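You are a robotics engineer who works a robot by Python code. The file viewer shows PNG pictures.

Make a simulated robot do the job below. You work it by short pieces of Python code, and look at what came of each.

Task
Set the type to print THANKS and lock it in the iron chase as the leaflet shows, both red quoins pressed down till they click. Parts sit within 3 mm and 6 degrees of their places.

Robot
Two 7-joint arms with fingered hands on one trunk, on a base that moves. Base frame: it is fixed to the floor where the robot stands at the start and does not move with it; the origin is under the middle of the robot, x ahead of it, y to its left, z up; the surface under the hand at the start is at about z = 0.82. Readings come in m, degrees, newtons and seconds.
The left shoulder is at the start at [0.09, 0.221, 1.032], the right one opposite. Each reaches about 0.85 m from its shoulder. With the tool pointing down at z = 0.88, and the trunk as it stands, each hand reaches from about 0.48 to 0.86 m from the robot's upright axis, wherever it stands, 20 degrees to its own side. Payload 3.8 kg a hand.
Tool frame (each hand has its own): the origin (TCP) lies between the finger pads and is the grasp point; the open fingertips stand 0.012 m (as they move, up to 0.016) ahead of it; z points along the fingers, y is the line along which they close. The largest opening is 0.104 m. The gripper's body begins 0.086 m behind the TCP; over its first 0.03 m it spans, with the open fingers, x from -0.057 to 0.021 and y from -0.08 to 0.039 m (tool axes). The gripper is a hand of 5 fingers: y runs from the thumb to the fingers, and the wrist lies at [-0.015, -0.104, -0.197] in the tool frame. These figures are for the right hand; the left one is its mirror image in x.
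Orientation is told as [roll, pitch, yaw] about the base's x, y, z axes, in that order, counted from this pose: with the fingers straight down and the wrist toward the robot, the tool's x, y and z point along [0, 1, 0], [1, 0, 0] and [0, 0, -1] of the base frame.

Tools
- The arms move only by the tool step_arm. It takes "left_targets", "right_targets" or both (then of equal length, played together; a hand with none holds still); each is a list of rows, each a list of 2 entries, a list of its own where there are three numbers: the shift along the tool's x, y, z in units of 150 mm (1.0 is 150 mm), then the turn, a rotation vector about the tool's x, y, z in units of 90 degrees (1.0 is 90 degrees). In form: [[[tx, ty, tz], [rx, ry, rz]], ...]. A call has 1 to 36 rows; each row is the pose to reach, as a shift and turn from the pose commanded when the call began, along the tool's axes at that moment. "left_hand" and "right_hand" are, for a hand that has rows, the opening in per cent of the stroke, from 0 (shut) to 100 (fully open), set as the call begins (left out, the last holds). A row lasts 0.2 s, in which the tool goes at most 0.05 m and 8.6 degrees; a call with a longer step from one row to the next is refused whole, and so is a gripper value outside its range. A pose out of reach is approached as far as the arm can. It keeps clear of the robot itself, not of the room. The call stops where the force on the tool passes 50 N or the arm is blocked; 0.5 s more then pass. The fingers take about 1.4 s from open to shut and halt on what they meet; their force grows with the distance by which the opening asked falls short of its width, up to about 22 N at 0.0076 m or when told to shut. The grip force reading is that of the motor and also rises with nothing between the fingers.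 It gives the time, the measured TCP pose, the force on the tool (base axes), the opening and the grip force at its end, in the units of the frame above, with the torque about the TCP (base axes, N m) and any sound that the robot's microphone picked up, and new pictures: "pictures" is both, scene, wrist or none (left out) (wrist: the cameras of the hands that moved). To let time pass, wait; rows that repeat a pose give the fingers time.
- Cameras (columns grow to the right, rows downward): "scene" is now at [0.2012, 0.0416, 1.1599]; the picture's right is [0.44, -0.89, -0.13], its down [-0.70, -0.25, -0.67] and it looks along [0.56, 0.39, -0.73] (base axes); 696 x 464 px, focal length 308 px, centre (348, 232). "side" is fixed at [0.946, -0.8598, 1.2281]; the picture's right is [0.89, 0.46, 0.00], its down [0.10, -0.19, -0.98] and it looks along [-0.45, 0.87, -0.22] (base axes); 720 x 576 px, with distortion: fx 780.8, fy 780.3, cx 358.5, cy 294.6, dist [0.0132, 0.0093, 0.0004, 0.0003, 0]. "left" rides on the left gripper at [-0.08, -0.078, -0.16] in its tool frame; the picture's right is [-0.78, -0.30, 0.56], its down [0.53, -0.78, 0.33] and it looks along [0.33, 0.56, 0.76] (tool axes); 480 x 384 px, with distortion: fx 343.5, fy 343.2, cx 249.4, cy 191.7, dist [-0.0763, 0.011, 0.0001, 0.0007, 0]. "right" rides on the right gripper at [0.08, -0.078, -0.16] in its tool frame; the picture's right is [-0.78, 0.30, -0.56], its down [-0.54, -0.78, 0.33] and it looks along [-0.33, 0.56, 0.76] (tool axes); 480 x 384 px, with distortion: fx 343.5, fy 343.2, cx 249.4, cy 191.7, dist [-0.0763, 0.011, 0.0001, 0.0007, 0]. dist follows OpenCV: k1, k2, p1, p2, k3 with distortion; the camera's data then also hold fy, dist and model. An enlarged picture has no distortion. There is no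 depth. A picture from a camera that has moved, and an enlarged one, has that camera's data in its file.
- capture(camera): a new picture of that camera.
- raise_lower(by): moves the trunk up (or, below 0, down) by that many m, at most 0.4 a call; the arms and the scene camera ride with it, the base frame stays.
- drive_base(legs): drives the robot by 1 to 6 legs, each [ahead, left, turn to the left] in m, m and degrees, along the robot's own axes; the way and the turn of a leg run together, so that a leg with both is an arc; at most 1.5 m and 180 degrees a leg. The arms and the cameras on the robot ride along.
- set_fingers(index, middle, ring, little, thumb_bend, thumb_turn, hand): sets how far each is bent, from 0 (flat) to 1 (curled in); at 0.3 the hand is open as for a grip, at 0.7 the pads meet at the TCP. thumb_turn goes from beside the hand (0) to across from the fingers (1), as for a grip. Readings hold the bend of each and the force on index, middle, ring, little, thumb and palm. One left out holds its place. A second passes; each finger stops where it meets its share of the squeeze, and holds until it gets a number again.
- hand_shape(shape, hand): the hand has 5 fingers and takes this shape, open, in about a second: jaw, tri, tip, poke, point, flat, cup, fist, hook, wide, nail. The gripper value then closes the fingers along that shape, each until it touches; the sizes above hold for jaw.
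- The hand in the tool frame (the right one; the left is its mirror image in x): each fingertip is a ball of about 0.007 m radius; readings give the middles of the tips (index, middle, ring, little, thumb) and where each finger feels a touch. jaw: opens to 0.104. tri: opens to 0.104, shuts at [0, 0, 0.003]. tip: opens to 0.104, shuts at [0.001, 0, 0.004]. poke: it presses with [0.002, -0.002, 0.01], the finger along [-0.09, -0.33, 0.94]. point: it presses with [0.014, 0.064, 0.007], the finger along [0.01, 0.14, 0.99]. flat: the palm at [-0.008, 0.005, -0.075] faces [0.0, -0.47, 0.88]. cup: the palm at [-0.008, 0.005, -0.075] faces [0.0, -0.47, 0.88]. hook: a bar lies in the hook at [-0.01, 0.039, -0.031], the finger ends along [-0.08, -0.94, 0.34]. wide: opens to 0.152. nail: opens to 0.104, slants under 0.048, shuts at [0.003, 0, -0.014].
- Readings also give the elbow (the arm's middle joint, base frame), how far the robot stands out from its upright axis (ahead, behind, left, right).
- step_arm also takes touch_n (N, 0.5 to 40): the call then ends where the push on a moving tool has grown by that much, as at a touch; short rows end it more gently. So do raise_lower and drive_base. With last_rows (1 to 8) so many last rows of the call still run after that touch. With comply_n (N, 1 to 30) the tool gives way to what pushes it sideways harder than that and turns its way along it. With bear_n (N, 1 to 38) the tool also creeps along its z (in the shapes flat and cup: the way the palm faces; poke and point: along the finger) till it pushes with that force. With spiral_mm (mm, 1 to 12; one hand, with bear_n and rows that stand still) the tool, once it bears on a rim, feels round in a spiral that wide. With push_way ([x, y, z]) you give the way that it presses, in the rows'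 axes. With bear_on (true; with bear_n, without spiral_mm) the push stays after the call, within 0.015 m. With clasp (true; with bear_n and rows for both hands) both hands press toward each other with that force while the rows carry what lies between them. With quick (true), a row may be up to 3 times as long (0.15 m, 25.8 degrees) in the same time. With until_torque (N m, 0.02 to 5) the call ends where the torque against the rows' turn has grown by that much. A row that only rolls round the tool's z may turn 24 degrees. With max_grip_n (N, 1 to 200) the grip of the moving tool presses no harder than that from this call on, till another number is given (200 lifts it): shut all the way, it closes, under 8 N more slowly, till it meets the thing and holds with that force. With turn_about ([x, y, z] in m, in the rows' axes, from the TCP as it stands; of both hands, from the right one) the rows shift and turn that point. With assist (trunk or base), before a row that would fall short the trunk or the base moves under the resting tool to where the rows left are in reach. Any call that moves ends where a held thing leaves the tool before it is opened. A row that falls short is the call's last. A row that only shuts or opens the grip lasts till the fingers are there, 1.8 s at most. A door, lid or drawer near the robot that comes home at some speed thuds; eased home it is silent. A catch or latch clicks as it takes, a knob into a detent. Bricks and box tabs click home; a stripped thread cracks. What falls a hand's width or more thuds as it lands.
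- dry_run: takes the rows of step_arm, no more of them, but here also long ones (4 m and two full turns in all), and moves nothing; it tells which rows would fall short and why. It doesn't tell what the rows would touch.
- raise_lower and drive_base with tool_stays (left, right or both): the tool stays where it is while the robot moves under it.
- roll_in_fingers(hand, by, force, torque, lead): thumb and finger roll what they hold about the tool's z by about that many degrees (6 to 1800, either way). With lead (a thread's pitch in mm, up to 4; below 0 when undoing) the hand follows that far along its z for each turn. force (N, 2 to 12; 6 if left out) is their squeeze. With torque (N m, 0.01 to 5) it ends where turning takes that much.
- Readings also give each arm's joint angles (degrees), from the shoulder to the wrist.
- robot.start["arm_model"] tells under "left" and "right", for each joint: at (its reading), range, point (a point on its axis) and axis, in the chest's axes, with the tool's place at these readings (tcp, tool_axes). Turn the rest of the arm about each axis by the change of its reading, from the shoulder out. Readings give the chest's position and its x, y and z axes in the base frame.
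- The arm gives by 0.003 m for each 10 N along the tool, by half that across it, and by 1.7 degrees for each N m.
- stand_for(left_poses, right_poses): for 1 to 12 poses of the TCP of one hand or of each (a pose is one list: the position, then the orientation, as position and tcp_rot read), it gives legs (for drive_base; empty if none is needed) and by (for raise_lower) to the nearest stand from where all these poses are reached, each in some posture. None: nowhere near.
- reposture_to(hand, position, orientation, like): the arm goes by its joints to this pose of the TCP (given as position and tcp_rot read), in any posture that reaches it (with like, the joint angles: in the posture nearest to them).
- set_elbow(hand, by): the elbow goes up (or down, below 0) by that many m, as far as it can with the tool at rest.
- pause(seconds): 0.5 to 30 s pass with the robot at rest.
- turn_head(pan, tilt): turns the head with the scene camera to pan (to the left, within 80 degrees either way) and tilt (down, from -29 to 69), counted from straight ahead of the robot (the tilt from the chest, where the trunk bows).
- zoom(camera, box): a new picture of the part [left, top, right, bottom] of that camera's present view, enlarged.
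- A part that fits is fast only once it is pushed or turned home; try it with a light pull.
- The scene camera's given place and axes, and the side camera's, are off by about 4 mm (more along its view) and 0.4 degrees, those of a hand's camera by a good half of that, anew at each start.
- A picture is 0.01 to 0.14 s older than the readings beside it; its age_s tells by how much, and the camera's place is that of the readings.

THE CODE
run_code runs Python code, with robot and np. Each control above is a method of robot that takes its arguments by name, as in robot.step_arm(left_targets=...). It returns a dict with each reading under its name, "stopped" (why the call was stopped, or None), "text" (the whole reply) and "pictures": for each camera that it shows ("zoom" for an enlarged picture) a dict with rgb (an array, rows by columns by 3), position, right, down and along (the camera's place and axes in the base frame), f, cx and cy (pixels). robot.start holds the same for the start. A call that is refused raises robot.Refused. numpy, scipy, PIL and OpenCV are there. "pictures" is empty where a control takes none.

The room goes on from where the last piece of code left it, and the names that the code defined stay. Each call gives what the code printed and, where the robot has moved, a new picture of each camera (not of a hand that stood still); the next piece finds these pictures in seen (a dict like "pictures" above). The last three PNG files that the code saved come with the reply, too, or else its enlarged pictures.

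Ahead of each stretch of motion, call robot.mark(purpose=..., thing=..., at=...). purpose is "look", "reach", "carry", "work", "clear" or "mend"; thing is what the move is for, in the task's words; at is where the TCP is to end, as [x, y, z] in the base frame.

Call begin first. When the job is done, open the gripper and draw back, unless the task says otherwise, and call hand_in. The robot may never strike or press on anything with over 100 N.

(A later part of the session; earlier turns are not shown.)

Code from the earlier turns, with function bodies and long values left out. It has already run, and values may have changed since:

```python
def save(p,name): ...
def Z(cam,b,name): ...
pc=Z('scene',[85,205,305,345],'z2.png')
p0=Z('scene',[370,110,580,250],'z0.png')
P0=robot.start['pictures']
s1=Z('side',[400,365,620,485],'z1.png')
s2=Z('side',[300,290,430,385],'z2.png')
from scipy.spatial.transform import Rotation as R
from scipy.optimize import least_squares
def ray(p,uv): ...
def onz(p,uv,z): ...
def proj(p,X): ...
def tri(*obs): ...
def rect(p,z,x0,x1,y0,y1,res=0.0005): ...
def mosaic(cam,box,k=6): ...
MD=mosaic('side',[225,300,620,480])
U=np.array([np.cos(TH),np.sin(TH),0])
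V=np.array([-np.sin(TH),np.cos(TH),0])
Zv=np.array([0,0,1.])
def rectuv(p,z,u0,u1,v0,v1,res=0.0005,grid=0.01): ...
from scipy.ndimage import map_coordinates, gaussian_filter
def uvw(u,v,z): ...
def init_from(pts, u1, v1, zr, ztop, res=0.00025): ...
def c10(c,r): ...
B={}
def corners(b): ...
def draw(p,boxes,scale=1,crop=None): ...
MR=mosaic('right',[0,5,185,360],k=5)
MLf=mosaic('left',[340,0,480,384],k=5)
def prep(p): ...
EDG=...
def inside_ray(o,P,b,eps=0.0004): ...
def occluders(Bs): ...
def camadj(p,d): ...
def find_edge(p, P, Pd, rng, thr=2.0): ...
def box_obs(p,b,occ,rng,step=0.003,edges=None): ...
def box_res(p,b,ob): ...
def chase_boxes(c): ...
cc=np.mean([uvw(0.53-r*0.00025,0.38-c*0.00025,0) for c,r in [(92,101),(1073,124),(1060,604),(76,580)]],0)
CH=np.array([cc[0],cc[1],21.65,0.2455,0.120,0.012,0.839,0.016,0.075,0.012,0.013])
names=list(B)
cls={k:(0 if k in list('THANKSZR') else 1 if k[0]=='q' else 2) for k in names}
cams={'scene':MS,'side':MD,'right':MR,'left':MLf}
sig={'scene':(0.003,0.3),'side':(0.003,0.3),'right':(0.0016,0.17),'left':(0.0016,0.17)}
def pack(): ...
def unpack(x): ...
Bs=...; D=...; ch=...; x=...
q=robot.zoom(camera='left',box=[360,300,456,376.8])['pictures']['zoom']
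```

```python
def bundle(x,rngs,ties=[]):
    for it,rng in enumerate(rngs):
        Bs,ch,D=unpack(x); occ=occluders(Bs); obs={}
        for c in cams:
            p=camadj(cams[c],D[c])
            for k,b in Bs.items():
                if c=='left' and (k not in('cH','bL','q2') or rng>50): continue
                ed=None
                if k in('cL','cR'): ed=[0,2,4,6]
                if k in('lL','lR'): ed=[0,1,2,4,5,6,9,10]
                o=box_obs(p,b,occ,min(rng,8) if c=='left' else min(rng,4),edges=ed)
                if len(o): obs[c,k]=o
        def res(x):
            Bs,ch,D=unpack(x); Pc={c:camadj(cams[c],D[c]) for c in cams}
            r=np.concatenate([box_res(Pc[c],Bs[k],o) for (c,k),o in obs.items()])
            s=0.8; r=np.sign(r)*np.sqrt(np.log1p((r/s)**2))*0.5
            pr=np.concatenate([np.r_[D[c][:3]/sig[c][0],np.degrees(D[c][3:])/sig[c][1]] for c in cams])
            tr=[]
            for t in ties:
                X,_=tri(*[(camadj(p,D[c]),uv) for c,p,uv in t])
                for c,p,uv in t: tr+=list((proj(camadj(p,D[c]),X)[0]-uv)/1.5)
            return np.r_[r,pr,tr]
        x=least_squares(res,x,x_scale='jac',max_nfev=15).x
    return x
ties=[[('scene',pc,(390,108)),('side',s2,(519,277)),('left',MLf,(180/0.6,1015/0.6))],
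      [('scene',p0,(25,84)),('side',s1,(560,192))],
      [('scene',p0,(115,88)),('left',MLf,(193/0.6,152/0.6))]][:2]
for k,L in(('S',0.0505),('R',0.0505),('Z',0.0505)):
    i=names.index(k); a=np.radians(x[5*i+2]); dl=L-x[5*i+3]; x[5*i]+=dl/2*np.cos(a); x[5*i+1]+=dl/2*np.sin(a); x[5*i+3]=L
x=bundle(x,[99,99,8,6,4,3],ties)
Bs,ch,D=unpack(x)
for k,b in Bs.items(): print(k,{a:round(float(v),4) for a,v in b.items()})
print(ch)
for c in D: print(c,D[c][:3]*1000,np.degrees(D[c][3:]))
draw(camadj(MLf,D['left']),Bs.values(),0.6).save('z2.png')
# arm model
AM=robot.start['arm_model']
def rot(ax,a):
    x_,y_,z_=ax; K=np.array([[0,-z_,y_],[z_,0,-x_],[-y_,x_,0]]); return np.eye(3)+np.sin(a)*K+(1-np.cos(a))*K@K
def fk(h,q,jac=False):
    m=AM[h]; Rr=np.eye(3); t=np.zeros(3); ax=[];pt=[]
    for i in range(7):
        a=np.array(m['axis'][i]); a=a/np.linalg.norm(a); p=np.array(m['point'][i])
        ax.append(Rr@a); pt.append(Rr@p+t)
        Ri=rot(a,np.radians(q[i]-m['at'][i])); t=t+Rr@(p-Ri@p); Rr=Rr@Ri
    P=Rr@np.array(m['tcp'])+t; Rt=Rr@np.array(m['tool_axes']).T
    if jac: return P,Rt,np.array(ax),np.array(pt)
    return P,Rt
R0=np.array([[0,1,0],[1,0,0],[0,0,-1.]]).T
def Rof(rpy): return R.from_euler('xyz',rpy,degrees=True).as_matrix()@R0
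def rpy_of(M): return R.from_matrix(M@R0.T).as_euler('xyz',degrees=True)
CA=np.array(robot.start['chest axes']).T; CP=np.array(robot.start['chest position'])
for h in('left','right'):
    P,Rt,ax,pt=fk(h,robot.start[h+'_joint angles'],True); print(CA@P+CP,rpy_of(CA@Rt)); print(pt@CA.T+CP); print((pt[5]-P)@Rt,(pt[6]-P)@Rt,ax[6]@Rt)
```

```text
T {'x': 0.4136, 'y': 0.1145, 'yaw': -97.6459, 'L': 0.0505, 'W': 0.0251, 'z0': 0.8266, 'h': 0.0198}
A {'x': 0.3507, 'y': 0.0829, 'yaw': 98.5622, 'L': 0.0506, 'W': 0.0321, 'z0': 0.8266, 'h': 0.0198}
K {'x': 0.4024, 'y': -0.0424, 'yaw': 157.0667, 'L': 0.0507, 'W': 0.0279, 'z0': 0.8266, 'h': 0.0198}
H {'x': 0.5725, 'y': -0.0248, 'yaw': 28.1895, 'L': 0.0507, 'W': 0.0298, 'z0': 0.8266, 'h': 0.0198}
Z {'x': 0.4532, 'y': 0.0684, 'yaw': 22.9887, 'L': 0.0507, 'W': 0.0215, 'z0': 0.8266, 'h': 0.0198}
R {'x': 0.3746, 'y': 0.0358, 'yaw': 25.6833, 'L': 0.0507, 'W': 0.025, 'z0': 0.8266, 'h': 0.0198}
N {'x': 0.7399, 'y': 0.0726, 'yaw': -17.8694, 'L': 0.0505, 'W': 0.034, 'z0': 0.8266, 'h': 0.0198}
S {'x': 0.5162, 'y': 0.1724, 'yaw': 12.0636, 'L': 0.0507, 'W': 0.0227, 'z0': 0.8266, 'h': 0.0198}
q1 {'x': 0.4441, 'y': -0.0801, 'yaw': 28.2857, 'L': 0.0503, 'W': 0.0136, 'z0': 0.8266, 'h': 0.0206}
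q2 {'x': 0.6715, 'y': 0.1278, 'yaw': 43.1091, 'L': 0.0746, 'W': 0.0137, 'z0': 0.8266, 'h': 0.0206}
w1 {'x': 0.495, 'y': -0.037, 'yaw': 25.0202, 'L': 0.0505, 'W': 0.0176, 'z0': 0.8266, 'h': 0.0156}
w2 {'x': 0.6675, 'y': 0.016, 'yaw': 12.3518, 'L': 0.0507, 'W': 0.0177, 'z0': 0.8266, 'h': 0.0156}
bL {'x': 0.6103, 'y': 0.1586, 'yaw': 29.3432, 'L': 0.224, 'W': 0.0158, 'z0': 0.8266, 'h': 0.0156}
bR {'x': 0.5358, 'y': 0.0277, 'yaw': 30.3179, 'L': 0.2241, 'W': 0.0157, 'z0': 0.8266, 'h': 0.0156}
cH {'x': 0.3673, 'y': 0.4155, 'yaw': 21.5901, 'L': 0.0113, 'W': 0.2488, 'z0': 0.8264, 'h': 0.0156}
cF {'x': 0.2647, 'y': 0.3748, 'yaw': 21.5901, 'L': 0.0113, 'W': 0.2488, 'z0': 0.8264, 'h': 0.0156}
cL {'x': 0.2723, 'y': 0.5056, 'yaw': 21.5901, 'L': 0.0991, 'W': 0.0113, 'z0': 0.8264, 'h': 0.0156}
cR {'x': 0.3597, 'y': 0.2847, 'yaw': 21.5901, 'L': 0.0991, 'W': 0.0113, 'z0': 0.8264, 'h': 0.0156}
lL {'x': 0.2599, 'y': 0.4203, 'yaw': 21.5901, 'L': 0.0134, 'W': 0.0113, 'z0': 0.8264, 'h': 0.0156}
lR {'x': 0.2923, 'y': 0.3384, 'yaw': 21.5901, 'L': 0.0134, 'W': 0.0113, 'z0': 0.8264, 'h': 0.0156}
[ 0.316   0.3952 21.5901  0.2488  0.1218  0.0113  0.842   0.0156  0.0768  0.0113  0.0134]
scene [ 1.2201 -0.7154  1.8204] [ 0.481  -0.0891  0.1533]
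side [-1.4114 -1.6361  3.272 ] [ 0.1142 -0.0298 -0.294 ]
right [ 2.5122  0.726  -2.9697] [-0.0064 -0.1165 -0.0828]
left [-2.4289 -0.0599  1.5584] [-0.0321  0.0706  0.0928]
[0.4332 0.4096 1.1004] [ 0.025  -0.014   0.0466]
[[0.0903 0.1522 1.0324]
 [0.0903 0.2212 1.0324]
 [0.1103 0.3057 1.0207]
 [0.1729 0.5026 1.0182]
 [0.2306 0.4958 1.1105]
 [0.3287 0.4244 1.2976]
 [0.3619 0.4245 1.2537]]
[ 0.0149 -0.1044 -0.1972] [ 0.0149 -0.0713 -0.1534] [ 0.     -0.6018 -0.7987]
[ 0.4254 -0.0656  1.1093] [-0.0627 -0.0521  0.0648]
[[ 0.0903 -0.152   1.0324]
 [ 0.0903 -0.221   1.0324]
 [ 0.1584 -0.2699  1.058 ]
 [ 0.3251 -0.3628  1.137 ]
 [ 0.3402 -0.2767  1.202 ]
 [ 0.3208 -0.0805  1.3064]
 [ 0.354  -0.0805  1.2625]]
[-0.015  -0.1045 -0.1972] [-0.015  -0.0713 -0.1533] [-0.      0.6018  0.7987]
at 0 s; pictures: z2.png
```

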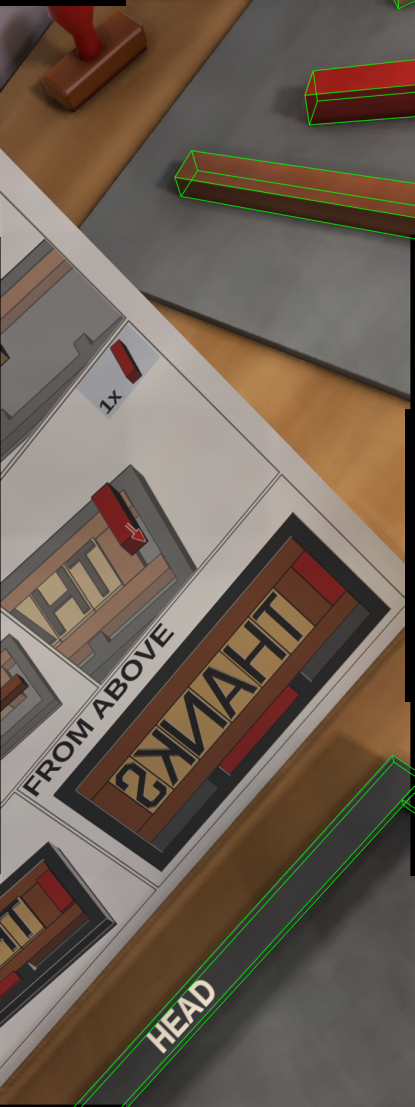

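```python
B1={k:dict(v) for k,v in Bs.items()}; CH1=ch.copy(); D1={k:v.copy() for k,v in D.items()}
PSI=21.6; E=np.array([np.cos(np.radians(PSI)),np.sin(np.radians(PSI)),0]); Nn=np.array([-E[1],E[0],0])
def chp(du,dv,z=0.85): return np.array([CH1[0],CH1[1],0])+du*E+dv*Nn+z*Zv
def pk(k,yaw,z=0.845): return [float(B1[k]['x']),float(B1[k]['y']),z,0,0,yaw]
def plc(du,dv,yaw=PSI): return [float(v) for v in chp(du,dv)]+[0,0,yaw]
Rp=[pk('bL',119),pk('bR',120),pk('w1',25),pk('S',12),pk('K',157),pk('N',-18),pk('A',98.6),pk('H',28),pk('q1',28),pk('q2',133),plc(0.008,0.104),plc(-0.04,0)]
def tryf(f,**k):
    try:
        r=f(**k); print(r['text'] if isinstance(r,dict) and 'text' in r else r); return r
    except Exception as e: print('ERR',e)
tryf(robot.stand_for,right_poses=Rp)
tryf(robot.stand_for,right_poses=Rp[:4]+Rp[5:])
tryf(robot.stand_for,right_poses=Rp,left_poses=[pk('T',-97.6),plc(0.008,-0.068)])
tryf(robot.stand_for,left_poses=[pk('T',-97.6),plc(0.008,-0.068),pk('bL',-61),pk('bR',-60),pk('q2',-47),plc(0.008,0.104),pk('S',12),pk('w1',25),pk('H',28),pk('N',-18)])
LAST=dict(robot.start)
def pose(h,r=None):
    r=r or LAST; return np.array(r[h+'_position']),Rof(r[h+'_tcp_rot'])
def row_to(P0_,R0_,P,Rm):
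    return [[float(v) for v in R0_.T@(np.array(P)-P0_)/0.15],[float(v) for v in R.from_matrix(R0_.T@Rm).as_rotvec(degrees=True)/90]]
for h,ps in(('right',Rp[:10]+[pk('T',-7.6)]),('left',[pk('T',-97.6),plc(0.008,-0.068),plc(0.008,0.104),pk('bL',-61),pk('S',12)])):
    Pc,Rc=pose(h)
    for p in ps:
        print(h,np.round(p,3),end=' ')
        tryf(robot.dry_run,**{h+'_targets':[row_to(Pc,Rc,np.array(p[:3])+[0,0,0.1],Rof(p[3:])),row_to(Pc,Rc,p[:3],Rof(p[3:]))]})
```

```text
legs: [[-0.075, 0.075, 0.0], [0.0, 0.0, 60.0]]
by: -0.1
legs: [[-0.075, 0.075, 0.0], [0.0, 0.0, 60.0]]
by: -0.1
legs: None
by: None
legs: [[0.075, -0.15, 0.0]]
by: 0.0
right [  0.61    0.159   0.845   0.      0.    119.   ] right hand would fall short: row 1, 2 (row 1: joint 7 at its end (1 is at the shoulder); short by 0.158 m and 56.0 degrees; no clear posture reaches the last pose from here; it does with the base 0.1 m ahead and 0.0 to the left; it does with the tool turned by [15.0, -26.0, 0.0] degrees about the base axes; with assist the robot looks for a place from which the rows are in reach)
right fingertips at the last pose, as now bent (base frame): [[0.577, 0.206, 0.843], [0.592, 0.215, 0.842], [0.606, 0.223, 0.846], [0.621, 0.229, 0.865], [0.639, 0.107, 0.845]]
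right [  0.536   0.028   0.845   0.      0.    120.   ] right hand would fall short: row 1, 2 (row 1: joint 7 at its end (1 is at the shoulder); short by 0.102 m and 56.0 degrees; another posture of the arm reaches the last pose; with assist the robot looks for a place from which the rows are in reach)
right fingertips at the last pose, as now bent (base frame): [[0.502, 0.074, 0.843], [0.516, 0.084, 0.842], [0.531, 0.092, 0.846], [0.545, 0.098, 0.865], [0.565, -0.024, 0.844]]
right [ 0.495 -0.037  0.845  0.     0.    25.   ] every row is in reach
right fingertips at the last pose, as now bent (base frame): [[0.545, -0.007, 0.843], [0.553, -0.022, 0.842], [0.561, -0.038, 0.846], [0.565, -0.052, 0.865], [0.442, -0.062, 0.844]]
right [ 0.516  0.172  0.845  0.     0.    12.   ] every row is in reach
right fingertips at the last pose, as now bent (base frame): [[0.572, 0.19, 0.843], [0.576, 0.173, 0.843], [0.58, 0.157, 0.847], [0.581, 0.142, 0.866], [0.459, 0.16, 0.844]]
right [  0.402  -0.042   0.845   0.      0.    157.   ] right hand would fall short: row 1, 2 (row 1: joint 7 at its end (1 is at the shoulder); short by 0.09 m and 85.0 degrees; another posture of the arm reaches the last pose; with assist the robot looks for a place from which the rows are in reach)
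right fingertips at the last pose, as now bent (base frame): [[0.347, -0.026, 0.843], [0.353, -0.01, 0.842], [0.359, 0.006, 0.846], [0.367, 0.019, 0.865], [0.457, -0.066, 0.844]]
right [  0.74    0.073   0.845   0.      0.    -18.   ] right hand would fall short: row 1, 2 (row 1: joint 2 at its end (1 is at the shoulder); short by 0.017 m and 1.0 degrees; the last pose is in reach with the trunk moved by -0.05 m; with assist the robot looks for a place from which the rows are in reach)
right fingertips at the last pose, as now bent (base frame): [[0.797, 0.06, 0.844], [0.793, 0.044, 0.843], [0.788, 0.027, 0.847], [0.781, 0.014, 0.866], [0.684, 0.09, 0.845]]
right [ 0.351  0.083  0.845  0.     0.    98.6  ] right hand would fall short: row 1, 2 (row 1: joint 7 at its end (1 is at the shoulder); short by 0.029 m and 12.0 degrees; another posture of the arm reaches the last pose; with assist the robot looks for a place from which the rows are in reach)
right fingertips at the last pose, as now bent (base frame): [[0.336, 0.139, 0.843], [0.353, 0.142, 0.842], [0.37, 0.145, 0.846], [0.385, 0.145, 0.865], [0.36, 0.024, 0.844]]
right [ 0.572 -0.025  0.845  0.     0.    28.   ] every row is in reach
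right fingertips at the last pose, as now bent (base frame): [[0.621, 0.007, 0.844], [0.63, -0.007, 0.843], [0.638, -0.022, 0.847], [0.643, -0.036, 0.866], [0.521, -0.053, 0.844]]
right [ 0.444 -0.08   0.845  0.     0.    28.   ] every row is in reach
right fingertips at the last pose, as now bent (base frame): [[0.493, -0.048, 0.843], [0.502, -0.063, 0.842], [0.51, -0.078, 0.846], [0.515, -0.092, 0.865], [0.392, -0.108, 0.844]]
right [  0.671   0.128   0.845   0.      0.    133.   ] right hand would fall short: row 1, 2 (row 1: joint 7 at its end (1 is at the shoulder); short by 0.196 m and 74.0 degrees; no clear posture reaches the last pose from here; it does with the base 0.2 m ahead and 0.0 to the left; with assist the robot looks for a place from which the rows are in reach)
right fingertips at the last pose, as now bent (base frame): [[0.628, 0.166, 0.844], [0.639, 0.178, 0.843], [0.652, 0.19, 0.847], [0.664, 0.198, 0.866], [0.712, 0.084, 0.845]]
right [ 0.414  0.114  0.845  0.     0.    -7.6  ] every row is in reach
right fingertips at the last pose, as now bent (base frame): [[0.472, 0.112, 0.843], [0.471, 0.095, 0.842], [0.469, 0.079, 0.846], [0.465, 0.064, 0.865], [0.355, 0.122, 0.844]]
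left [  0.414   0.114   0.845   0.      0.    -97.6  ] every row is in reach
left fingertips at the last pose, as now bent (base frame): [[0.399, 0.057, 0.842], [0.416, 0.053, 0.841], [0.433, 0.05, 0.845], [0.448, 0.051, 0.864], [0.421, 0.172, 0.843]]
left [ 0.348  0.335  0.85   0.     0.    21.6  ] left hand would fall short: row 1, 2 (row 1: joint 4, 6 at its end (1 is at the shoulder); short by 0.038 m and 4.0 degrees; the last pose is in reach with the trunk moved by 0.15 m; with assist the robot looks for a place from which the rows are in reach)
left fingertips at the last pose, as now bent (base frame): [[0.404, 0.35, 0.847], [0.399, 0.366, 0.846], [0.393, 0.382, 0.85], [0.385, 0.395, 0.869], [0.293, 0.312, 0.848]]
left [ 0.285  0.495  0.85   0.     0.    21.6  ] every row is in reach
left fingertips at the last pose, as now bent (base frame): [[0.341, 0.509, 0.847], [0.335, 0.526, 0.846], [0.33, 0.542, 0.85], [0.322, 0.555, 0.869], [0.23, 0.472, 0.848]]
left [  0.61    0.159   0.845   0.      0.    -61.   ] every row is in reach
left fingertips at the last pose, as now bent (base frame): [[0.633, 0.104, 0.842], [0.648, 0.111, 0.841], [0.663, 0.119, 0.845], [0.675, 0.128, 0.864], [0.581, 0.209, 0.843]]
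left [ 0.516  0.172  0.845  0.     0.    12.   ] every row is in reach
left fingertips at the last pose, as now bent (base frame): [[0.574, 0.177, 0.842], [0.571, 0.194, 0.841], [0.569, 0.211, 0.845], [0.562, 0.225, 0.864], [0.458, 0.159, 0.843]]
at 0 s; pictures: scene, side
```

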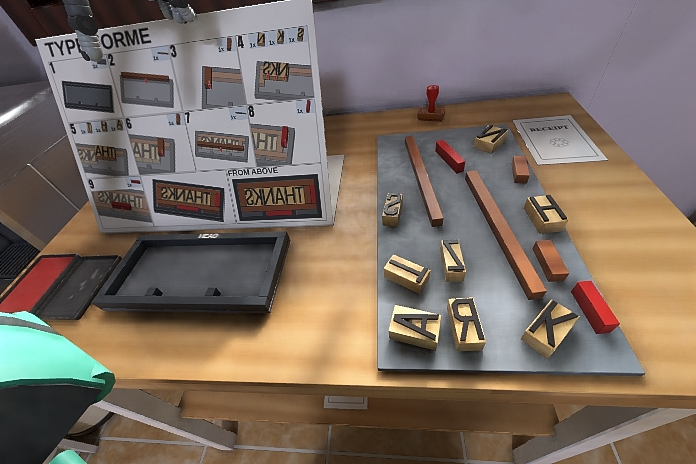

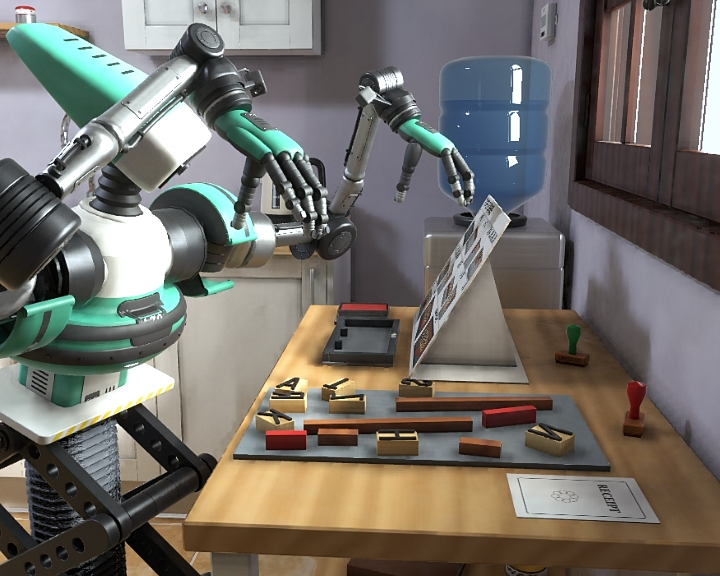

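```python
ZC={}
for h in('left','right'):
    P,Rt,ax,pt=fk(h,np.zeros(7),True); ZC[h]=dict(P=P,Rt=Rt,ax=ax,pt=pt)
    print(h,P,'\n',ax,'\n',pt)
def decomp(M,a1,a2,a3):
    # M = rot(a1,t1) rot(a2,t2) rot(a3,t3); M is (n,3,3); two solutions
    v=M@a3; c=v@a1
    A_=a1@a3-(a1@a2)*(a2@a3); B_=a1@np.cross(a2,a3); C_=c-(a1@a2)*(a2@a3)
    r=np.hypot(A_,B_); ph=np.arctan2(B_,A_); out=[]
    for s in(1,-1):
        t2=ph+s*np.arccos(np.clip(C_/r,-1,1))
        R2=R.from_rotvec(t2[:,None]*a2).as_matrix(); w=R2@a3
        wp=w-np.outer(w@a1,a1); vp=v-np.outer(c,a1)
        t1=np.arctan2(np.cross(wp,vp)@a1,(wp*vp).sum(1))
        M3=(R.from_rotvec(t1[:,None]*a1).as_matrix()@R2).transpose(0,2,1)@M
        w=M3@a2; t3=np.arctan2(np.cross(a2,w)@a3,w@a2)
        out.append((np.degrees(np.stack([t1,t2,t3],1))+180)%360-180)
    return out
for h in ZC:
    z=ZC[h]; z['j4']=np.arange(-20,160,0.25)
    z['w']=R.from_rotvec(np.radians(z['j4'])[:,None]*z['ax'][3]).apply(z['pt'][5]-z['pt'][3])+z['pt'][3]-z['pt'][1]
    z['d']=np.linalg.norm(z['w'],axis=1); z['wt']=z['Rt'].T@(z['pt'][5]-z['P']); z['i0']=z['d'].argmax()
    print(z['d'].max(),z['j4'][z['i0']],z['d'][z['j4']==144])
def ik_all(h,P,Rm,cp,ca,n=72):
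    z=ZC[h]; Pc=ca.T@(P-cp); Rc=ca.T@Rm; W=Pc+Rc@z['wt']; S=z['pt'][1]; d=np.linalg.norm(W-S)
    if d>z['d'].max(): return None
    i0=z['i0']; j4=np.interp(-d,-z['d'][i0:],z['j4'][i0:]); R4=rot(z['ax'][3],np.radians(j4))
    w=R4@(z['pt'][5]-z['pt'][3])+z['pt'][3]-S; a=w/np.linalg.norm(w); b=(W-S)/d
    k=np.cross(a,b); Ra=rot(k/np.linalg.norm(k),np.arccos(a@b))
    M=R.from_rotvec(np.linspace(0,2*np.pi,n,endpoint=False)[:,None]*b).as_matrix()@Ra
    el=(M@(z['pt'][3]-S)+S)@ca.T+cp
    M2=(M@R4).transpose(0,2,1)@Rc@z['Rt'].T
    Q=[np.c_[s,np.full(n,j4),t] for s in decomp(M,*z['ax'][:3]) for t in decomp(M2,*z['ax'][4:])]
    Q=np.concatenate(Q); el=np.tile(el,(4,1)); rg=np.array(AM[h]['range'])
    mg=np.minimum(Q-rg[:,0],rg[:,1]-Q)
    return Q,el,mg
def chest_at(bx,by,hd,dz=0,pitch=16.4):
    Rz=rot([0,0,1],np.radians(hd)); return np.array([bx,by,0])+Rz@np.array([0.0523*pitch/16.4,0,1.0434+dz]),Rz@rot([0,1,0],np.radians(pitch))
def best(h,p,cp,ca,s6=None):
    r=ik_all(h,np.array(p[:3]),Rof(p[3:]),cp,ca)
    if r is None: return -99,None
    Q,el,mg=r; m=mg.min(1); m=np.where(el[:,2]>0.93,m,-99)
    if s6: m=np.where(Q[:,5]*s6>0,m,-99)
    i=m.argmax(); return m[i],Q[i]
T={'bL':[119,-61],'bR':[120,-60],'w1':[25],'S':[12],'K':[157],'N':[-18],'A':[98.6],'H':[28],'T':[-97.6],'w2':[12],'q1':[28],'q2':[133,-47]}
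def table(st,show=True):
    cp,ca=chest_at(*st); out={}
    for h in('left','right'):
        o={f'{k}{y:+.0f}':best(h,pk(k,y),cp,ca)[0] for k in T for y in T[k]}
        o.update({f'c{dv:+.1f}':best(h,plc(0,dv),cp,ca)[0] for dv in(0.1,0,-0.1)})
        out[h]=o
        if show: print(h,{k:int(v) for k,v in o.items()})
    return out
for st in[(0,0,0,0),(0,0,0,0.12),(-0.075,0.075,60,-0.05),(0,0,23,0),(0,0,23,0.1),(-0.05,0.05,23,0.05)]:
    print(st); table(st)
```

```text
left [ 0.0046  0.2061 -0.8402] 
 [[ 0.     -1.     -0.0001]
 [ 1.     -0.      0.0003]
 [-0.0003 -0.0001  1.    ]
 [ 0.     -1.     -0.0001]
 [-0.0003 -0.0001  1.    ]
 [-0.     -1.     -0.0001]
 [-0.0002 -0.0001  1.    ]] 
 [[ 0.0396  0.152   0.0002]
 [ 0.0396  0.221   0.0002]
 [ 0.0396  0.221  -0.0874]
 [ 0.0692  0.221  -0.2919]
 [ 0.0398  0.221  -0.3968]
 [ 0.0398  0.221  -0.6199]
 [ 0.0399  0.2211 -0.6748]]
right [ 0.0045 -0.2061 -0.8402] 
 [[ 0.     -1.     -0.0001]
 [-1.      0.     -0.0003]
 [ 0.0003  0.0001 -1.    ]
 [ 0.     -1.     -0.0001]
 [ 0.0003  0.0001 -1.    ]
 [-0.     -1.     -0.0001]
 [ 0.0003  0.0001 -1.    ]] 
 [[ 0.0396 -0.1522  0.0002]
 [ 0.0396 -0.2212  0.0002]
 [ 0.0396 -0.2212 -0.0874]
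 [ 0.0692 -0.2211 -0.2918]
 [ 0.0397 -0.2212 -0.3967]
 [ 0.0397 -0.2212 -0.6198]
 [ 0.0397 -0.2211 -0.6749]]
0.6228784588993032 11.0 [0.2501]
0.6228287581811338 11.0 [0.2502]
(0, 0, 0, 0)
left {'bL+119': 9, 'bL-61': 54, 'bR+120': 10, 'bR-60': 37, 'w1+25': 30, 'S+12': 15, 'K+157': 20, 'N-18': 44, 'A+99': 21, 'H+28': 31, 'T-98': 21, 'w2+12': 39, 'q1+28': 22, 'q2+133': -99, 'q2-47': 57, 'c+0.1': 1, 'c+0.0': -11, 'c-0.1': -15}
right {'bL+119': -99, 'bL-61': -99, 'bR+120': 42, 'bR-60': 19, 'w1+25': 19, 'S+12': 22, 'K+157': 34, 'N-18': -99, 'A+99': 22, 'H+28': 37, 'T-98': 2, 'w2+12': 41, 'q1+28': 6, 'q2+133': -99, 'q2-47': -99, 'c+0.1': -99, 'c+0.0': -25, 'c-0.1': -2}
(0, 0, 0, 0.12)
left {'bL+119': 15, 'bL-61': 58, 'bR+120': 14, 'bR-60': 40, 'w1+25': 28, 'S+12': 19, 'K+157': 21, 'N-18': 42, 'A+99': 22, 'H+28': 31, 'T-98': 25, 'w2+12': 39, 'q1+28': 21, 'q2+133': -99, 'q2-47': 61, 'c+0.1': 5, 'c+0.0': -5, 'c-0.1': -10}
right {'bL+119': -99, 'bL-61': -99, 'bR+120': 41, 'bR-60': 19, 'w1+25': 22, 'S+12': 22, 'K+157': 37, 'N-18': -99, 'A+99': 26, 'H+28': 41, 'T-98': 2, 'w2+12': 40, 'q1+28': 10, 'q2+133': -99, 'q2-47': -99, 'c+0.1': -99, 'c+0.0': -24, 'c-0.1': -1}
(-0.075, 0.075, 60, -0.05)
left {'bL+119': -99, 'bL-61': -99, 'bR+120': -99, 'bR-60': -99, 'w1+25': -99, 'S+12': -99, 'K+157': -99, 'N-18': -99, 'A+99': -99, 'H+28': -99, 'T-98': -99, 'w2+12': -99, 'q1+28': -99, 'q2+133': -99, 'q2-47': -99, 'c+0.1': 42, 'c+0.0': 29, 'c-0.1': 14}
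right {'bL+119': 35, 'bL-61': 20, 'bR+120': 21, 'bR-60': 14, 'w1+25': 7, 'S+12': 5, 'K+157': 20, 'N-18': 39, 'A+99': -2, 'H+28': 22, 'T-98': 13, 'w2+12': 33, 'q1+28': 5, 'q2+133': 17, 'q2-47': 27, 'c+0.1': 27, 'c+0.0': 13, 'c-0.1': -2}
(0, 0, 23, 0)
left {'bL+119': -99, 'bL-61': 31, 'bR+120': -99, 'bR-60': 30, 'w1+25': 7, 'S+12': 37, 'K+157': -11, 'N-18': -99, 'A+99': 12, 'H+28': 0, 'T-98': 44, 'w2+12': -4, 'q1+28': 0, 'q2+133': -99, 'q2-47': 13, 'c+0.1': 7, 'c+0.0': 0, 'c-0.1': 1}
right {'bL+119': 42, 'bL-61': 17, 'bR+120': 44, 'bR-60': 18, 'w1+25': 0, 'S+12': 30, 'K+157': 20, 'N-18': 37, 'A+99': 1, 'H+28': 16, 'T-98': 18, 'w2+12': 39, 'q1+28': -11, 'q2+133': -99, 'q2-47': 22, 'c+0.1': -21, 'c+0.0': 4, 'c-0.1': 23}
(0, 0, 23, 0.1)
left {'bL+119': -99, 'bL-61': 29, 'bR+120': -99, 'bR-60': 29, 'w1+25': 7, 'S+12': 40, 'K+157': -13, 'N-18': -99, 'A+99': 11, 'H+28': 0, 'T-98': 46, 'w2+12': -7, 'q1+28': 0, 'q2+133': -99, 'q2-47': 7, 'c+0.1': 10, 'c+0.0': 3, 'c-0.1': 4}
right {'bL+119': 47, 'bL-61': 21, 'bR+120': 46, 'bR-60': 20, 'w1+25': 2, 'S+12': 33, 'K+157': 23, 'N-18': 41, 'A+99': 5, 'H+28': 18, 'T-98': 20, 'w2+12': 41, 'q1+28': -7, 'q2+133': -99, 'q2-47': 27, 'c+0.1': -23, 'c+0.0': 4, 'c-0.1': 23}
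(-0.05, 0.05, 23, 0.05)
left {'bL+119': -99, 'bL-61': -99, 'bR+120': -99, 'bR-60': 13, 'w1+25': -8, 'S+12': 33, 'K+157': -99, 'N-18': -99, 'A+99': 3, 'H+28': -99, 'T-98': 36, 'w2+12': -99, 'q1+28': -13, 'q2+133': -99, 'q2-47': -99, 'c+0.1': 8, 'c+0.0': 6, 'c-0.1': 11}
right {'bL+119': 39, 'bL-61': 20, 'bR+120': 41, 'bR-60': 17, 'w1+25': 8, 'S+12': 31, 'K+157': 30, 'N-18': 44, 'A+99': 6, 'H+28': 25, 'T-98': 17, 'w2+12': 48, 'q1+28': -1, 'q2+133': -99, 'q2-47': 28, 'c+0.1': -3, 'c+0.0': 18, 'c-0.1': 31}
at 0 s; pictures: none, as the robot has not moved
```

```python
import itertools,time
from scipy.optimize import minimize
def score(st,hands,skip=()):
    cp,ca=chest_at(*st); sc={}
    ch_={h:min(best(h,plc(0,dv),cp,ca,-1)[0] for dv in(0.1,0,-0.1)) for h in hands}
    for k in T:
        if k in skip: continue
        sc[k]=max((min(best(h,pk(k,y),cp,ca,-1)[0],ch_[h]),h[0],y) for h in hands for y in T[k])
    return sc
t0=time.time(); out=[]
for u_,v_,hd in itertools.product([0,-0.06,-0.12,-0.18],[-0.24,-0.16,-0.08,0,0.08,0.16,0.24],[-20,-5,10,25,40,55]):
    b=uvw(u_,v_,0); st=(b[0],b[1],hd,0.05); cp,ca=chest_at(*st); rec={}
    for h in('left','right'):
        c=min(best(h,plc(0,dv),cp,ca,-1)[0] for dv in(0.1,-0.1))
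        if c<0: rec[h]=None; continue
        c=min(c,best(h,plc(0,0),cp,ca,-1)[0])
        rec[h]=(c,{k:max(best(h,pk(k,y),cp,ca,-1)[0] for y in T[k]) for k in T})
    out.append(((u_,v_,hd),rec))
print(time.time()-t0)
for hands in(['left'],['right'],['left','right']):
    L=[]
    for s,rec in out:
        if any(rec[h] is None for h in hands): continue
        m={k:max(min(rec[h][0],rec[h][1][k]) for h in hands) for k in T}
        L.append((min(m.values()),s,rec))
    L.sort(key=lambda a:-a[0])
    print(hands)
    for m,s,rec in L[:6]: print('  ',int(m),s,[(int(rec[h][0]),{k:int(v) for k,v in rec[h][1].items()}) for h in hands])
```

```text
7.427700996398926
['left']
   9 (-0.18, -0.16, -20) [(26, {'bL': 39, 'bR': 51, 'w1': 18, 'S': 35, 'K': 17, 'N': 31, 'A': 9, 'H': 35, 'T': 33, 'w2': 54, 'q1': 10, 'q2': 31})]
   5 (0, -0.16, 25) [(5, {'bL': 49, 'bR': 45, 'w1': 28, 'S': 25, 'K': 17, 'N': 24, 'A': 5, 'H': 30, 'T': 35, 'w2': 30, 'q1': 23, 'q2': 40})]
   4 (0, -0.24, 25) [(12, {'bL': 46, 'bR': 40, 'w1': 15, 'S': 24, 'K': 22, 'N': 38, 'A': 4, 'H': 32, 'T': 35, 'w2': 44, 'q1': 9, 'q2': 50})]
   4 (-0.12, -0.16, -5) [(15, {'bL': 44, 'bR': 45, 'w1': 20, 'S': 28, 'K': 18, 'N': 44, 'A': 4, 'H': 36, 'T': 36, 'w2': 51, 'q1': 13, 'q2': 49})]
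   3 (-0.06, -0.08, 10) [(3, {'bL': 50, 'bR': 51, 'w1': 33, 'S': 29, 'K': 19, 'N': 19, 'A': 5, 'H': 33, 'T': 38, 'w2': 34, 'q1': 28, 'q2': 45})]
   3 (-0.06, -0.24, 10) [(17, {'bL': 43, 'bR': 40, 'w1': 13, 'S': 25, 'K': 19, 'N': 55, 'A': 3, 'H': 30, 'T': 36, 'w2': 49, 'q1': 5, 'q2': 52})]
['right']
   5 (-0.12, 0.16, 55) [(7, {'bL': 28, 'bR': 31, 'w1': 27, 'S': 25, 'K': 24, 'N': 52, 'A': 16, 'H': 43, 'T': 5, 'w2': 48, 'q1': 22, 'q2': 34})]
   4 (-0.18, 0.08, 55) [(27, {'bL': 26, 'bR': 30, 'w1': 26, 'S': 39, 'K': 25, 'N': 24, 'A': 20, 'H': 44, 'T': 4, 'w2': 59, 'q1': 18, 'q2': 35})]
   4 (0, 0.24, 10) [(15, {'bL': 26, 'bR': 26, 'w1': 30, 'S': 33, 'K': 23, 'N': 34, 'A': 21, 'H': 50, 'T': 4, 'w2': 60, 'q1': 24, 'q2': 35})]
   3 (-0.06, 0.24, 25) [(14, {'bL': 24, 'bR': 24, 'w1': 33, 'S': 34, 'K': 22, 'N': 28, 'A': 23, 'H': 53, 'T': 3, 'w2': 62, 'q1': 27, 'q2': 36})]
   3 (-0.12, 0.24, 55) [(3, {'bL': 34, 'bR': 33, 'w1': 39, 'S': 30, 'K': 19, 'N': 32, 'A': 22, 'H': 42, 'T': 12, 'w2': 51, 'q1': 32, 'q2': 42})]
   2 (-0.12, 0.16, 40) [(19, {'bL': 23, 'bR': 27, 'w1': 27, 'S': 34, 'K': 25, 'N': 34, 'A': 20, 'H': 47, 'T': 2, 'w2': 61, 'q1': 20, 'q2': 33})]
['left', 'right']
   8 (-0.06, 0.16, 25) [(15, {'bL': -99, 'bR': -99, 'w1': -99, 'S': 7, 'K': -99, 'N': -99, 'A': -26, 'H': -99, 'T': 8, 'w2': -99, 'q1': -99, 'q2': -99}), (19, {'bL': 22, 'bR': 31, 'w1': 22, 'S': 33, 'K': 26, 'N': 44, 'A': 16, 'H': 41, 'T': 0, 'w2': 60, 'q1': 14, 'q2': 32})]
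   5 (-0.12, 0.16, 55) [(0, {'bL': -99, 'bR': -99, 'w1': -99, 'S': -99, 'K': -99, 'N': -99, 'A': -99, 'H': -99, 'T': -99, 'w2': -99, 'q1': -99, 'q2': -99}), (7, {'bL': 28, 'bR': 31, 'w1': 27, 'S': 25, 'K': 24, 'N': 52, 'A': 16, 'H': 43, 'T': 5, 'w2': 48, 'q1': 22, 'q2': 34})]
   4 (-0.18, 0.08, 55) [(3, {'bL': -99, 'bR': -99, 'w1': -99, 'S': -99, 'K': -99, 'N': -99, 'A': -99, 'H': -99, 'T': -99, 'w2': -99, 'q1': -99, 'q2': -99}), (27, {'bL': 26, 'bR': 30, 'w1': 26, 'S': 39, 'K': 25, 'N': 24, 'A': 20, 'H': 44, 'T': 4, 'w2': 59, 'q1': 18, 'q2': 35})]
   3 (-0.06, 0.24, 25) [(18, {'bL': -99, 'bR': -99, 'w1': -99, 'S': -99, 'K': -99, 'N': -99, 'A': -99, 'H': -99, 'T': -99, 'w2': -99, 'q1': -99, 'q2': -99}), (14, {'bL': 24, 'bR': 24, 'w1': 33, 'S': 34, 'K': 22, 'N': 28, 'A': 23, 'H': 53, 'T': 3, 'w2': 62, 'q1': 27, 'q2': 36})]
   2 (0, 0.16, 25) [(2, {'bL': -99, 'bR': -99, 'w1': -99, 'S': 12, 'K': -99, 'N': -99, 'A': -20, 'H': -99, 'T': 16, 'w2': -99, 'q1': -99, 'q2': -99}), (11, {'bL': 33, 'bR': 33, 'w1': 11, 'S': 19, 'K': 28, 'N': 45, 'A': 4, 'H': 28, 'T': 1, 'w2': 47, 'q1': 6, 'q2': 28})]
   2 (-0.12, 0.16, 40) [(22, {'bL': -99, 'bR': -99, 'w1': -99, 'S': -99, 'K': -99, 'N': -99, 'A': -99, 'H': -99, 'T': -99, 'w2': -99, 'q1': -99, 'q2': -99}), (19, {'bL': 23, 'bR': 27, 'w1': 27, 'S': 34, 'K': 25, 'N': 34, 'A': 20, 'H': 47, 'T': 2, 'w2': 61, 'q1': 20, 'q2': 33})]
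at 0 s; pictures: none, as the robot has not moved
```

```python
a=Z('scene',[0,60,210,200],'z0.png')
b=Z('side',[150,150,600,510],'z1.png')
c=Z('scene',[0,230,350,464],'z2.png')
TG=[pk('bL',119),pk('bR',120),pk('w1',25),pk('S',12),pk('K',157),pk('N',-18),pk('A',98.6),pk('H',28),pk('T',-7.6),pk('w2',12),pk('q1',28),pk('q2',43),pk('q2',-47),plc(0,0.1),plc(0,0),plc(0,-0.1),plc(0,-0.07,111.6),plc(-0.04,0,111.6),plc(0,0.08,111.6)]
L=[]
for u_,v_,hd in itertools.product([-0.03,-0.06,-0.09,-0.12,-0.15],[0.08,0.12,0.16,0.20],[15,23,30,37,45]):
    b_=uvw(u_,v_,0); cp,ca=chest_at(b_[0],b_[1],hd,0.0)
    m=[int(best('right',p,cp,ca,-1)[0]) for p in TG]; L.append((min(m),u_,v_,hd,m))
L.sort(reverse=True)
for l in L[:14]: print(l)
print('leaflet',tri((P0['scene'],(328,226)),(P0['side'],(409,378))),tri((P0['left'],(298,6)),(P0['side'],(508,217))))
```

```text
(8, -0.12, 0.08, 45, [25, 29, 16, 31, 24, 43, 11, 35, 8, 53, 8, 59, 25, 31, 34, 24, 42, 41, 50])
(6, -0.06, 0.12, 30, [27, 30, 15, 28, 23, 43, 9, 33, 6, 53, 7, 59, 26, 18, 35, 22, 39, 39, 37])
(6, -0.09, 0.12, 37, [25, 29, 17, 29, 23, 44, 11, 36, 6, 53, 10, 59, 26, 27, 35, 21, 39, 38, 46])
(6, -0.12, 0.12, 45, [20, 28, 21, 30, 22, 46, 14, 39, 6, 54, 13, 59, 26, 34, 34, 19, 39, 36, 57])
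(5, -0.09, 0.16, 37, [19, 24, 22, 29, 22, 46, 14, 41, 5, 56, 16, 59, 27, 33, 30, 16, 36, 33, 53])
(4, -0.03, 0.16, 23, [25, 29, 17, 27, 23, 46, 10, 35, 4, 53, 10, 58, 28, 17, 33, 18, 36, 34, 35])
(4, -0.03, 0.12, 23, [29, 31, 13, 28, 25, 44, 8, 31, 6, 52, 4, 58, 27, 8, 27, 23, 40, 40, 27])
(4, -0.06, 0.2, 30, [16, 25, 25, 28, 21, 48, 16, 43, 4, 56, 19, 57, 29, 31, 25, 13, 34, 30, 48])
(4, -0.06, 0.16, 30, [23, 28, 19, 28, 21, 46, 12, 37, 4, 54, 12, 58, 27, 25, 31, 17, 36, 34, 44])
(4, -0.09, 0.08, 37, [28, 31, 13, 31, 24, 42, 9, 31, 8, 50, 4, 58, 24, 20, 35, 26, 43, 43, 38])
(3, -0.03, 0.2, 23, [21, 26, 22, 27, 20, 47, 14, 41, 3, 54, 16, 59, 29, 24, 26, 13, 34, 30, 42])
(2, -0.06, 0.08, 30, [30, 32, 11, 30, 26, 41, 8, 29, 9, 51, 2, 58, 25, 9, 29, 28, 43, 44, 29])
(2, -0.09, 0.08, 45, [30, 31, 11, 24, 25, 41, 5, 28, 2, 49, 3, 58, 22, 30, 32, 19, 35, 35, 52])
(1, -0.09, 0.2, 45, [19, 22, 27, 24, 19, 47, 16, 36, 1, 51, 23, 59, 27, 32, 16, 6, 28, 22, 39])
leaflet (array([0.4626, 0.257 , 0.8169]), [0.9, 0.9]) (array([0.6023, 0.3101, 1.0843]), [3.1, 3.1])
at 0 s; pictures: z0.png, z1.png, z2.png
```

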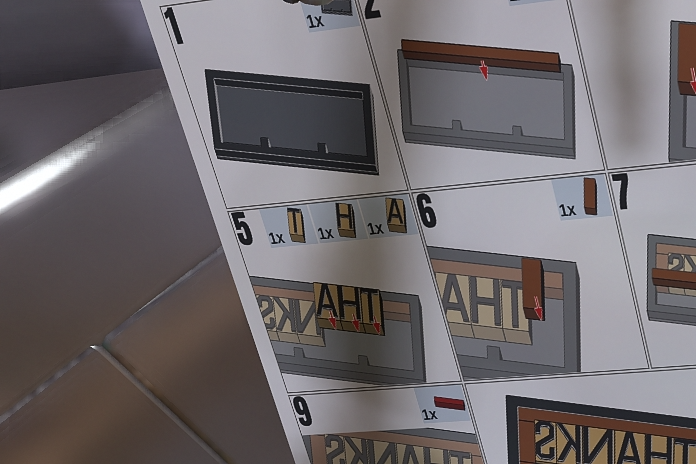

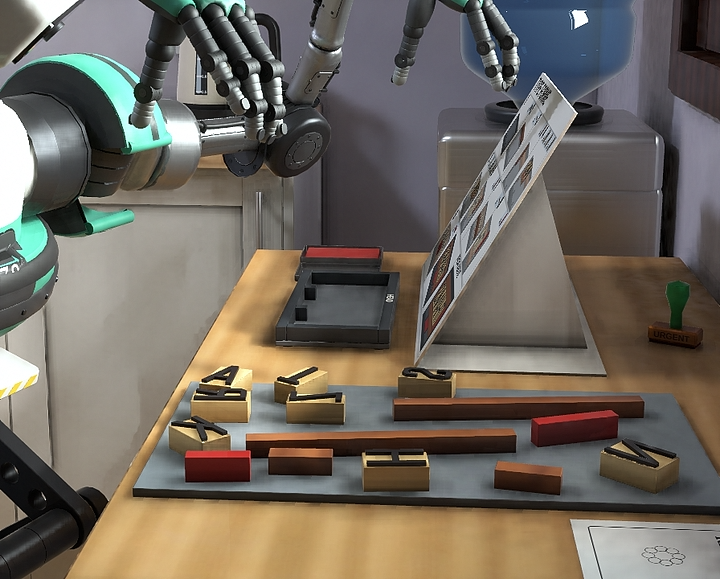

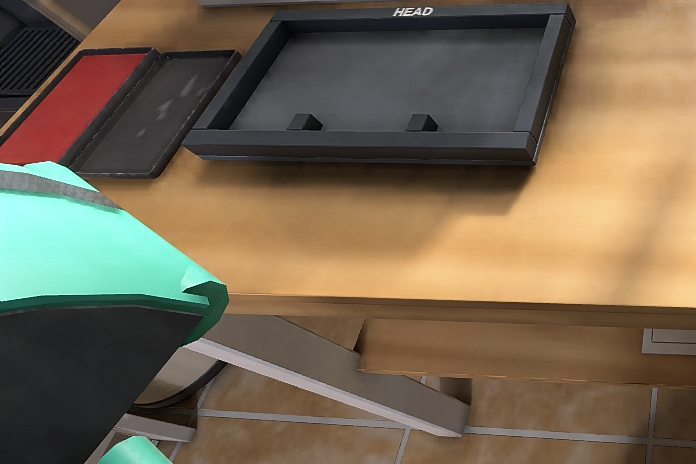

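```python
X,e=tri((a,(93,347)),(b,(440,187))); print('dispenser',X@U,X@V,X[2],e)
TG.append(pk('T',-97.6))
L=[]
for u_,v_,hd,dz in itertools.product([-0.09,-0.12,-0.15,-0.18],[0.04,0.08,0.12,0.16],[23,30,37,45],[0.0,0.06]):
    b_=uvw(u_,v_,0); cp,ca=chest_at(b_[0],b_[1],hd,dz)
    m=[int(best('right',p,cp,ca,-1)[0]) for p in TG]; L.append((min(m[:-1]),u_,v_,hd,dz,m))
L.sort(reverse=True)
for l in L[:14]: print(l)
b_=uvw(-0.12,0.11,0); cp,ca=chest_at(b_[0],b_[1],40,0.0)
for p in TG:
    m,q=best('right',p,cp,ca,-1); print(np.round(p,2),int(m),np.round(q) if q is not None else None)
```

```text
dispenser 0.5572381413932413 0.5011047207199782 0.9337719509382125 [14.5, 14.5]
(9, -0.12, 0.08, 45, 0.06, [28, 35, 17, 32, 29, 48, 12, 35, 9, 58, 9, 65, 29, 31, 34, 25, 42, 42, 50, -2])
(8, -0.12, 0.08, 45, 0.0, [25, 29, 16, 31, 24, 43, 11, 35, 8, 53, 8, 59, 25, 31, 34, 24, 42, 41, 50, 0])
(7, -0.09, 0.12, 37, 0.06, [28, 34, 18, 30, 28, 49, 12, 36, 7, 58, 10, 63, 30, 27, 35, 21, 40, 38, 46, -3])
(7, -0.12, 0.12, 45, 0.06, [15, 30, 21, 31, 27, 47, 15, 40, 7, 60, 14, 65, 31, 34, 33, 20, 39, 37, 57, 0])
(6, -0.09, 0.16, 37, 0.06, [14, 30, 23, 30, 26, 48, 15, 42, 6, 62, 16, 64, 32, 33, 30, 17, 37, 34, 53, 0])
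(6, -0.09, 0.12, 37, 0.0, [25, 29, 17, 29, 23, 44, 11, 36, 6, 53, 10, 59, 26, 27, 35, 21, 39, 38, 46, -1])
(6, -0.12, 0.12, 45, 0.0, [20, 28, 21, 30, 22, 46, 14, 39, 6, 54, 13, 59, 26, 34, 34, 19, 39, 36, 57, 1])
(5, -0.09, 0.16, 37, 0.0, [19, 24, 22, 29, 22, 46, 14, 41, 5, 56, 16, 59, 27, 33, 30, 16, 36, 33, 53, 1])
(5, -0.09, 0.08, 37, 0.06, [32, 36, 14, 31, 30, 46, 10, 32, 9, 54, 5, 63, 29, 20, 35, 27, 43, 44, 38, 0])
(4, -0.09, 0.08, 37, 0.0, [28, 31, 13, 31, 24, 42, 9, 31, 8, 50, 4, 58, 24, 20, 35, 26, 43, 43, 38, -1])
(4, -0.12, 0.04, 45, 0.06, [31, 37, 13, 33, 30, 46, 11, 31, 12, 54, 4, 63, 28, 23, 35, 30, 47, 48, 42, 0])
(3, -0.09, 0.08, 45, 0.06, [34, 36, 11, 25, 29, 46, 6, 29, 3, 49, 4, 63, 26, 30, 33, 19, 35, 35, 52, 1])
(3, -0.12, 0.04, 45, 0.0, [29, 32, 13, 33, 25, 41, 10, 31, 11, 51, 3, 57, 24, 24, 34, 30, 46, 47, 42, -1])
(2, -0.09, 0.08, 45, 0.0, [30, 31, 11, 24, 25, 41, 5, 28, 2, 49, 3, 58, 22, 30, 32, 19, 35, 35, 52, 0])
[  0.61   0.16   0.84   0.     0.   119.  ] -99 None
[  0.54   0.03   0.84   0.     0.   120.  ] 28 [ 129.   75. -118.   70.  134.  -86.  -90.]
[ 0.5  -0.04  0.84  0.    0.   25.  ] 21 [ 47. 125. -48. 123.  88. -32.  36.]
[ 0.52  0.17  0.84  0.    0.   12.  ] 34 [ 121.   70. -105.  109.   59.  -74.   73.]
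[  0.4   -0.04   0.84   0.     0.   157.  ] 22 [  26.  108.  -23.   99.  139.  -93. -118.]
[  0.74   0.07   0.84   0.     0.   -18.  ] 42 [ 112.   49. -101.   44.   66.  -67.   60.]
[ 0.35  0.08  0.84  0.    0.   98.6 ] 15 [ 35. 121. -31. 128. 144. -40. -60.]
[ 0.57 -0.02  0.84  0.    0.   28.  ] 40 [ 48. 107. -41. 104.  89. -43.  21.]
[ 0.41  0.11  0.84  0.    0.   -7.6 ] 10 [ -1. 132.  11. 133.  74. -65. 115.]
[ 0.67  0.02  0.84  0.    0.   12.  ] 54 [102.  79. -83.  81.  69. -61.  35.]
[ 0.44 -0.08  0.84  0.    0.   28.  ] 13 [ 65. 134. -66. 131.  93. -31.  21.]
[ 0.67  0.13  0.84  0.    0.   43.  ] 59 [104.  63. -84.  64.  89. -56.  -3.]
[  0.67   0.13   0.84   0.     0.   -47.  ] 28 [ 120.   39. -118.   50.   74.  -86.   98.]
[ 0.28  0.49  0.85  0.    0.   21.6 ] 29 [ 117.    7. -100.   81.   64.  -85.   95.]
[ 0.32  0.4   0.85  0.    0.   21.6 ] 36 [ 128.   25. -111.  103.   69.  -79.  100.]
[ 0.35  0.3   0.85  0.    0.   21.6 ] 25 [ 137.   42. -121.  119.   68.  -74.   98.]
[  0.34   0.33   0.85   0.     0.   111.6 ] 44 [114.  52. -97.  99. 112. -55. -30.]
[  0.28   0.38   0.85   0.     0.   111.6 ] 43 [ 118.   42. -102.  101.  109.  -49.  -18.]
[  0.29   0.47   0.85   0.     0.   111.6 ] 47 [107.  25. -89.  79. 103. -57. -21.]
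[  0.41   0.11   0.84   0.     0.   -97.6 ] 0 [-28. 145.  29.  99. 121. -97. 172.]
at 0 s; pictures: none, as the robot has not moved
```

```python
def upd(r):
    global LAST
    LAST=dict(LAST); LAST.update({k:v for k,v in r.items() if k!='pictures'}); return r
def show(r=None,h='right'):
    r=r or LAST
    print('t',r['t'],'stop',r['stopped'],'P',r[h+'_position'],'rpy',r[h+'_tcp_rot'],'F',r[h+'_wrist_force'],'M',r[h+'_moment'],'open',r[h+'_opening'],'grip',r[h+'_gripper_force'],'ff',r[h+'_finger forces'],'q',r[h+'_joint angles'],{k:v for k,v in r.items() if 'sound' in k or 'hear' in k})
def mark(purpose,thing,at): robot.mark(purpose=purpose,thing=thing,at=[round(float(v),4) for v in at])
d=uvw(-0.09,0.11,0)[:2]; th=np.radians(36)
Vm=np.array([[np.sin(th)/th,-(1-np.cos(th))/th],[(1-np.cos(th))/th,np.sin(th)/th]])
leg=np.linalg.solve(Vm,d); print(d,leg)
mark('reach','long wooden bar for the head of the chase',[B1['bR']['x'],B1['bR']['y'],0.84])
r=upd(robot.drive_base(legs=[[float(leg[0]),float(leg[1]),36.0]])); print(r['text'])
r=upd(robot.turn_head(pan=-22,tilt=33)); print(r['text'])
```

```text
[-0.1258  0.0661] [-0.1009  0.1034]
t: 2.2
left_position: [-0.0155, 0.6525, 1.1005]
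left_tcp_rot: [0.0, 0.2, 36.1]
left_wrist_force: [0.3, 0.3, 0.3]
left_moment: [0.0, 0.02, -0.01]
left_opening: 0.1037
left_gripper_force: 0.0
left_shape: jaw
left_bend: [0.3, 0.3, 0.3, 0.3, 0.3, 0.97]
left_finger forces: [0.0, 0.0, 0.0, 0.1, 0.0, 0.1]
left_fingertips: [[-0.006, 0.0584, 0.0032], [0.0104, 0.0593, 0.0042], [0.0281, 0.0597, 0.0002], [0.0431, 0.0566, -0.0189], [-0.0003, -0.0587, 0.0021]]
left_joint angles: [76.1, 74.7, -2.6, 108.6, 82.4, -113.9, 20.5]
left_elbow: [-0.2796, 0.5744, 1.0193]
right_position: [0.2583, 0.2621, 1.1069]
right_tcp_rot: [-0.1, 0.2, 36.0]
right_wrist_force: [-0.5, 0.4, -0.2]
right_moment: [0.02, 0.0, 0.0]
right_opening: 0.1037
right_gripper_force: 0.0
right_shape: jaw
right_bend: [0.3, 0.3, 0.3, 0.3, 0.3, 0.97]
right_finger forces: [0.1, 0.0, 0.1, 0.0, 0.1, 0.0]
right_fingertips: [[0.0065, 0.0586, 0.0029], [-0.0113, 0.0596, 0.004], [-0.0276, 0.0588, -0.0003], [-0.0433, 0.0569, -0.0198], [-0.0002, -0.0587, 0.0015]]
right_joint angles: [127.0, 33.9, -59.0, 114.9, -93.9, 115.1, -103.7]
right_elbow: [0.35, -0.0365, 1.1381]
trunk travel left (down, up): [-0.125, 0.331]
robot x, y, heading: [-0.1272, 0.0673, 36.0]
stands out: [0.51, 0.381, 0.572, 0.434]
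chest position: [-0.0832, 0.0956, 1.0428]
chest axes: [[0.7758, 0.5637, -0.2834], [-0.5876, 0.8092, 0.0009], [0.2298, 0.1658, 0.959]]
head pan, tilt: [27.4, 33.1]
t: 3.8
left_position: [-0.0154, 0.6532, 1.0998]
left_tcp_rot: [0.0, -0.1, 35.9]
left_wrist_force: [0.0, 0.6, 0.2]
left_moment: [0.02, -0.01, 0.03]
left_opening: 0.1037
left_gripper_force: 0.1
left_shape: jaw
left_bend: [0.3, 0.3, 0.3, 0.3, 0.3, 0.97]
left_finger forces: [0.1, 0.1, 0.1, 0.1, 0.1, 0.0]
left_fingertips: [[-0.006, 0.0584, 0.0032], [0.0104, 0.0593, 0.0042], [0.0281, 0.0597, 0.0002], [0.0431, 0.0566, -0.0189], [-0.0003, -0.0587, 0.0021]]
left_joint angles: [76.1, 74.7, -2.6, 108.6, 82.4, -113.9, 20.4]
left_elbow: [-0.2797, 0.5739, 1.0161]
right_position: [0.257, 0.2627, 1.1092]
right_tcp_rot: [0.0, -0.1, 35.8]
right_wrist_force: [-0.7, 0.1, 1.7]
right_moment: [0.03, -0.01, -0.03]
right_opening: 0.1037
right_gripper_force: 0.1
right_shape: jaw
right_bend: [0.3, 0.3, 0.3, 0.3, 0.3, 0.97]
right_finger forces: [0.0, 0.0, 0.0, 0.1, 0.0, 0.0]
right_fingertips: [[0.0065, 0.0586, 0.0029], [-0.0113, 0.0596, 0.004], [-0.0276, 0.0588, -0.0003], [-0.0433, 0.0569, -0.0198], [-0.0002, -0.0587, 0.0015]]
right_joint angles: [126.9, 33.9, -59.0, 114.9, -93.9, 115.1, -103.7]
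right_elbow: [0.35, -0.0365, 1.1381]
trunk travel left (down, up): [-0.125, 0.331]
robot x, y, heading: [-0.1271, 0.0673, 35.9]
stands out: [0.51, 0.381, 0.572, 0.433]
chest position: [-0.0833, 0.0954, 1.0428]
chest axes: [[0.7767, 0.5629, -0.2825], [-0.5868, 0.8097, -0.0001], [0.2287, 0.1658, 0.9593]]
head pan, tilt: [-21.9, 33.0]
at 4 s; pictures: scene, right, left, side
```

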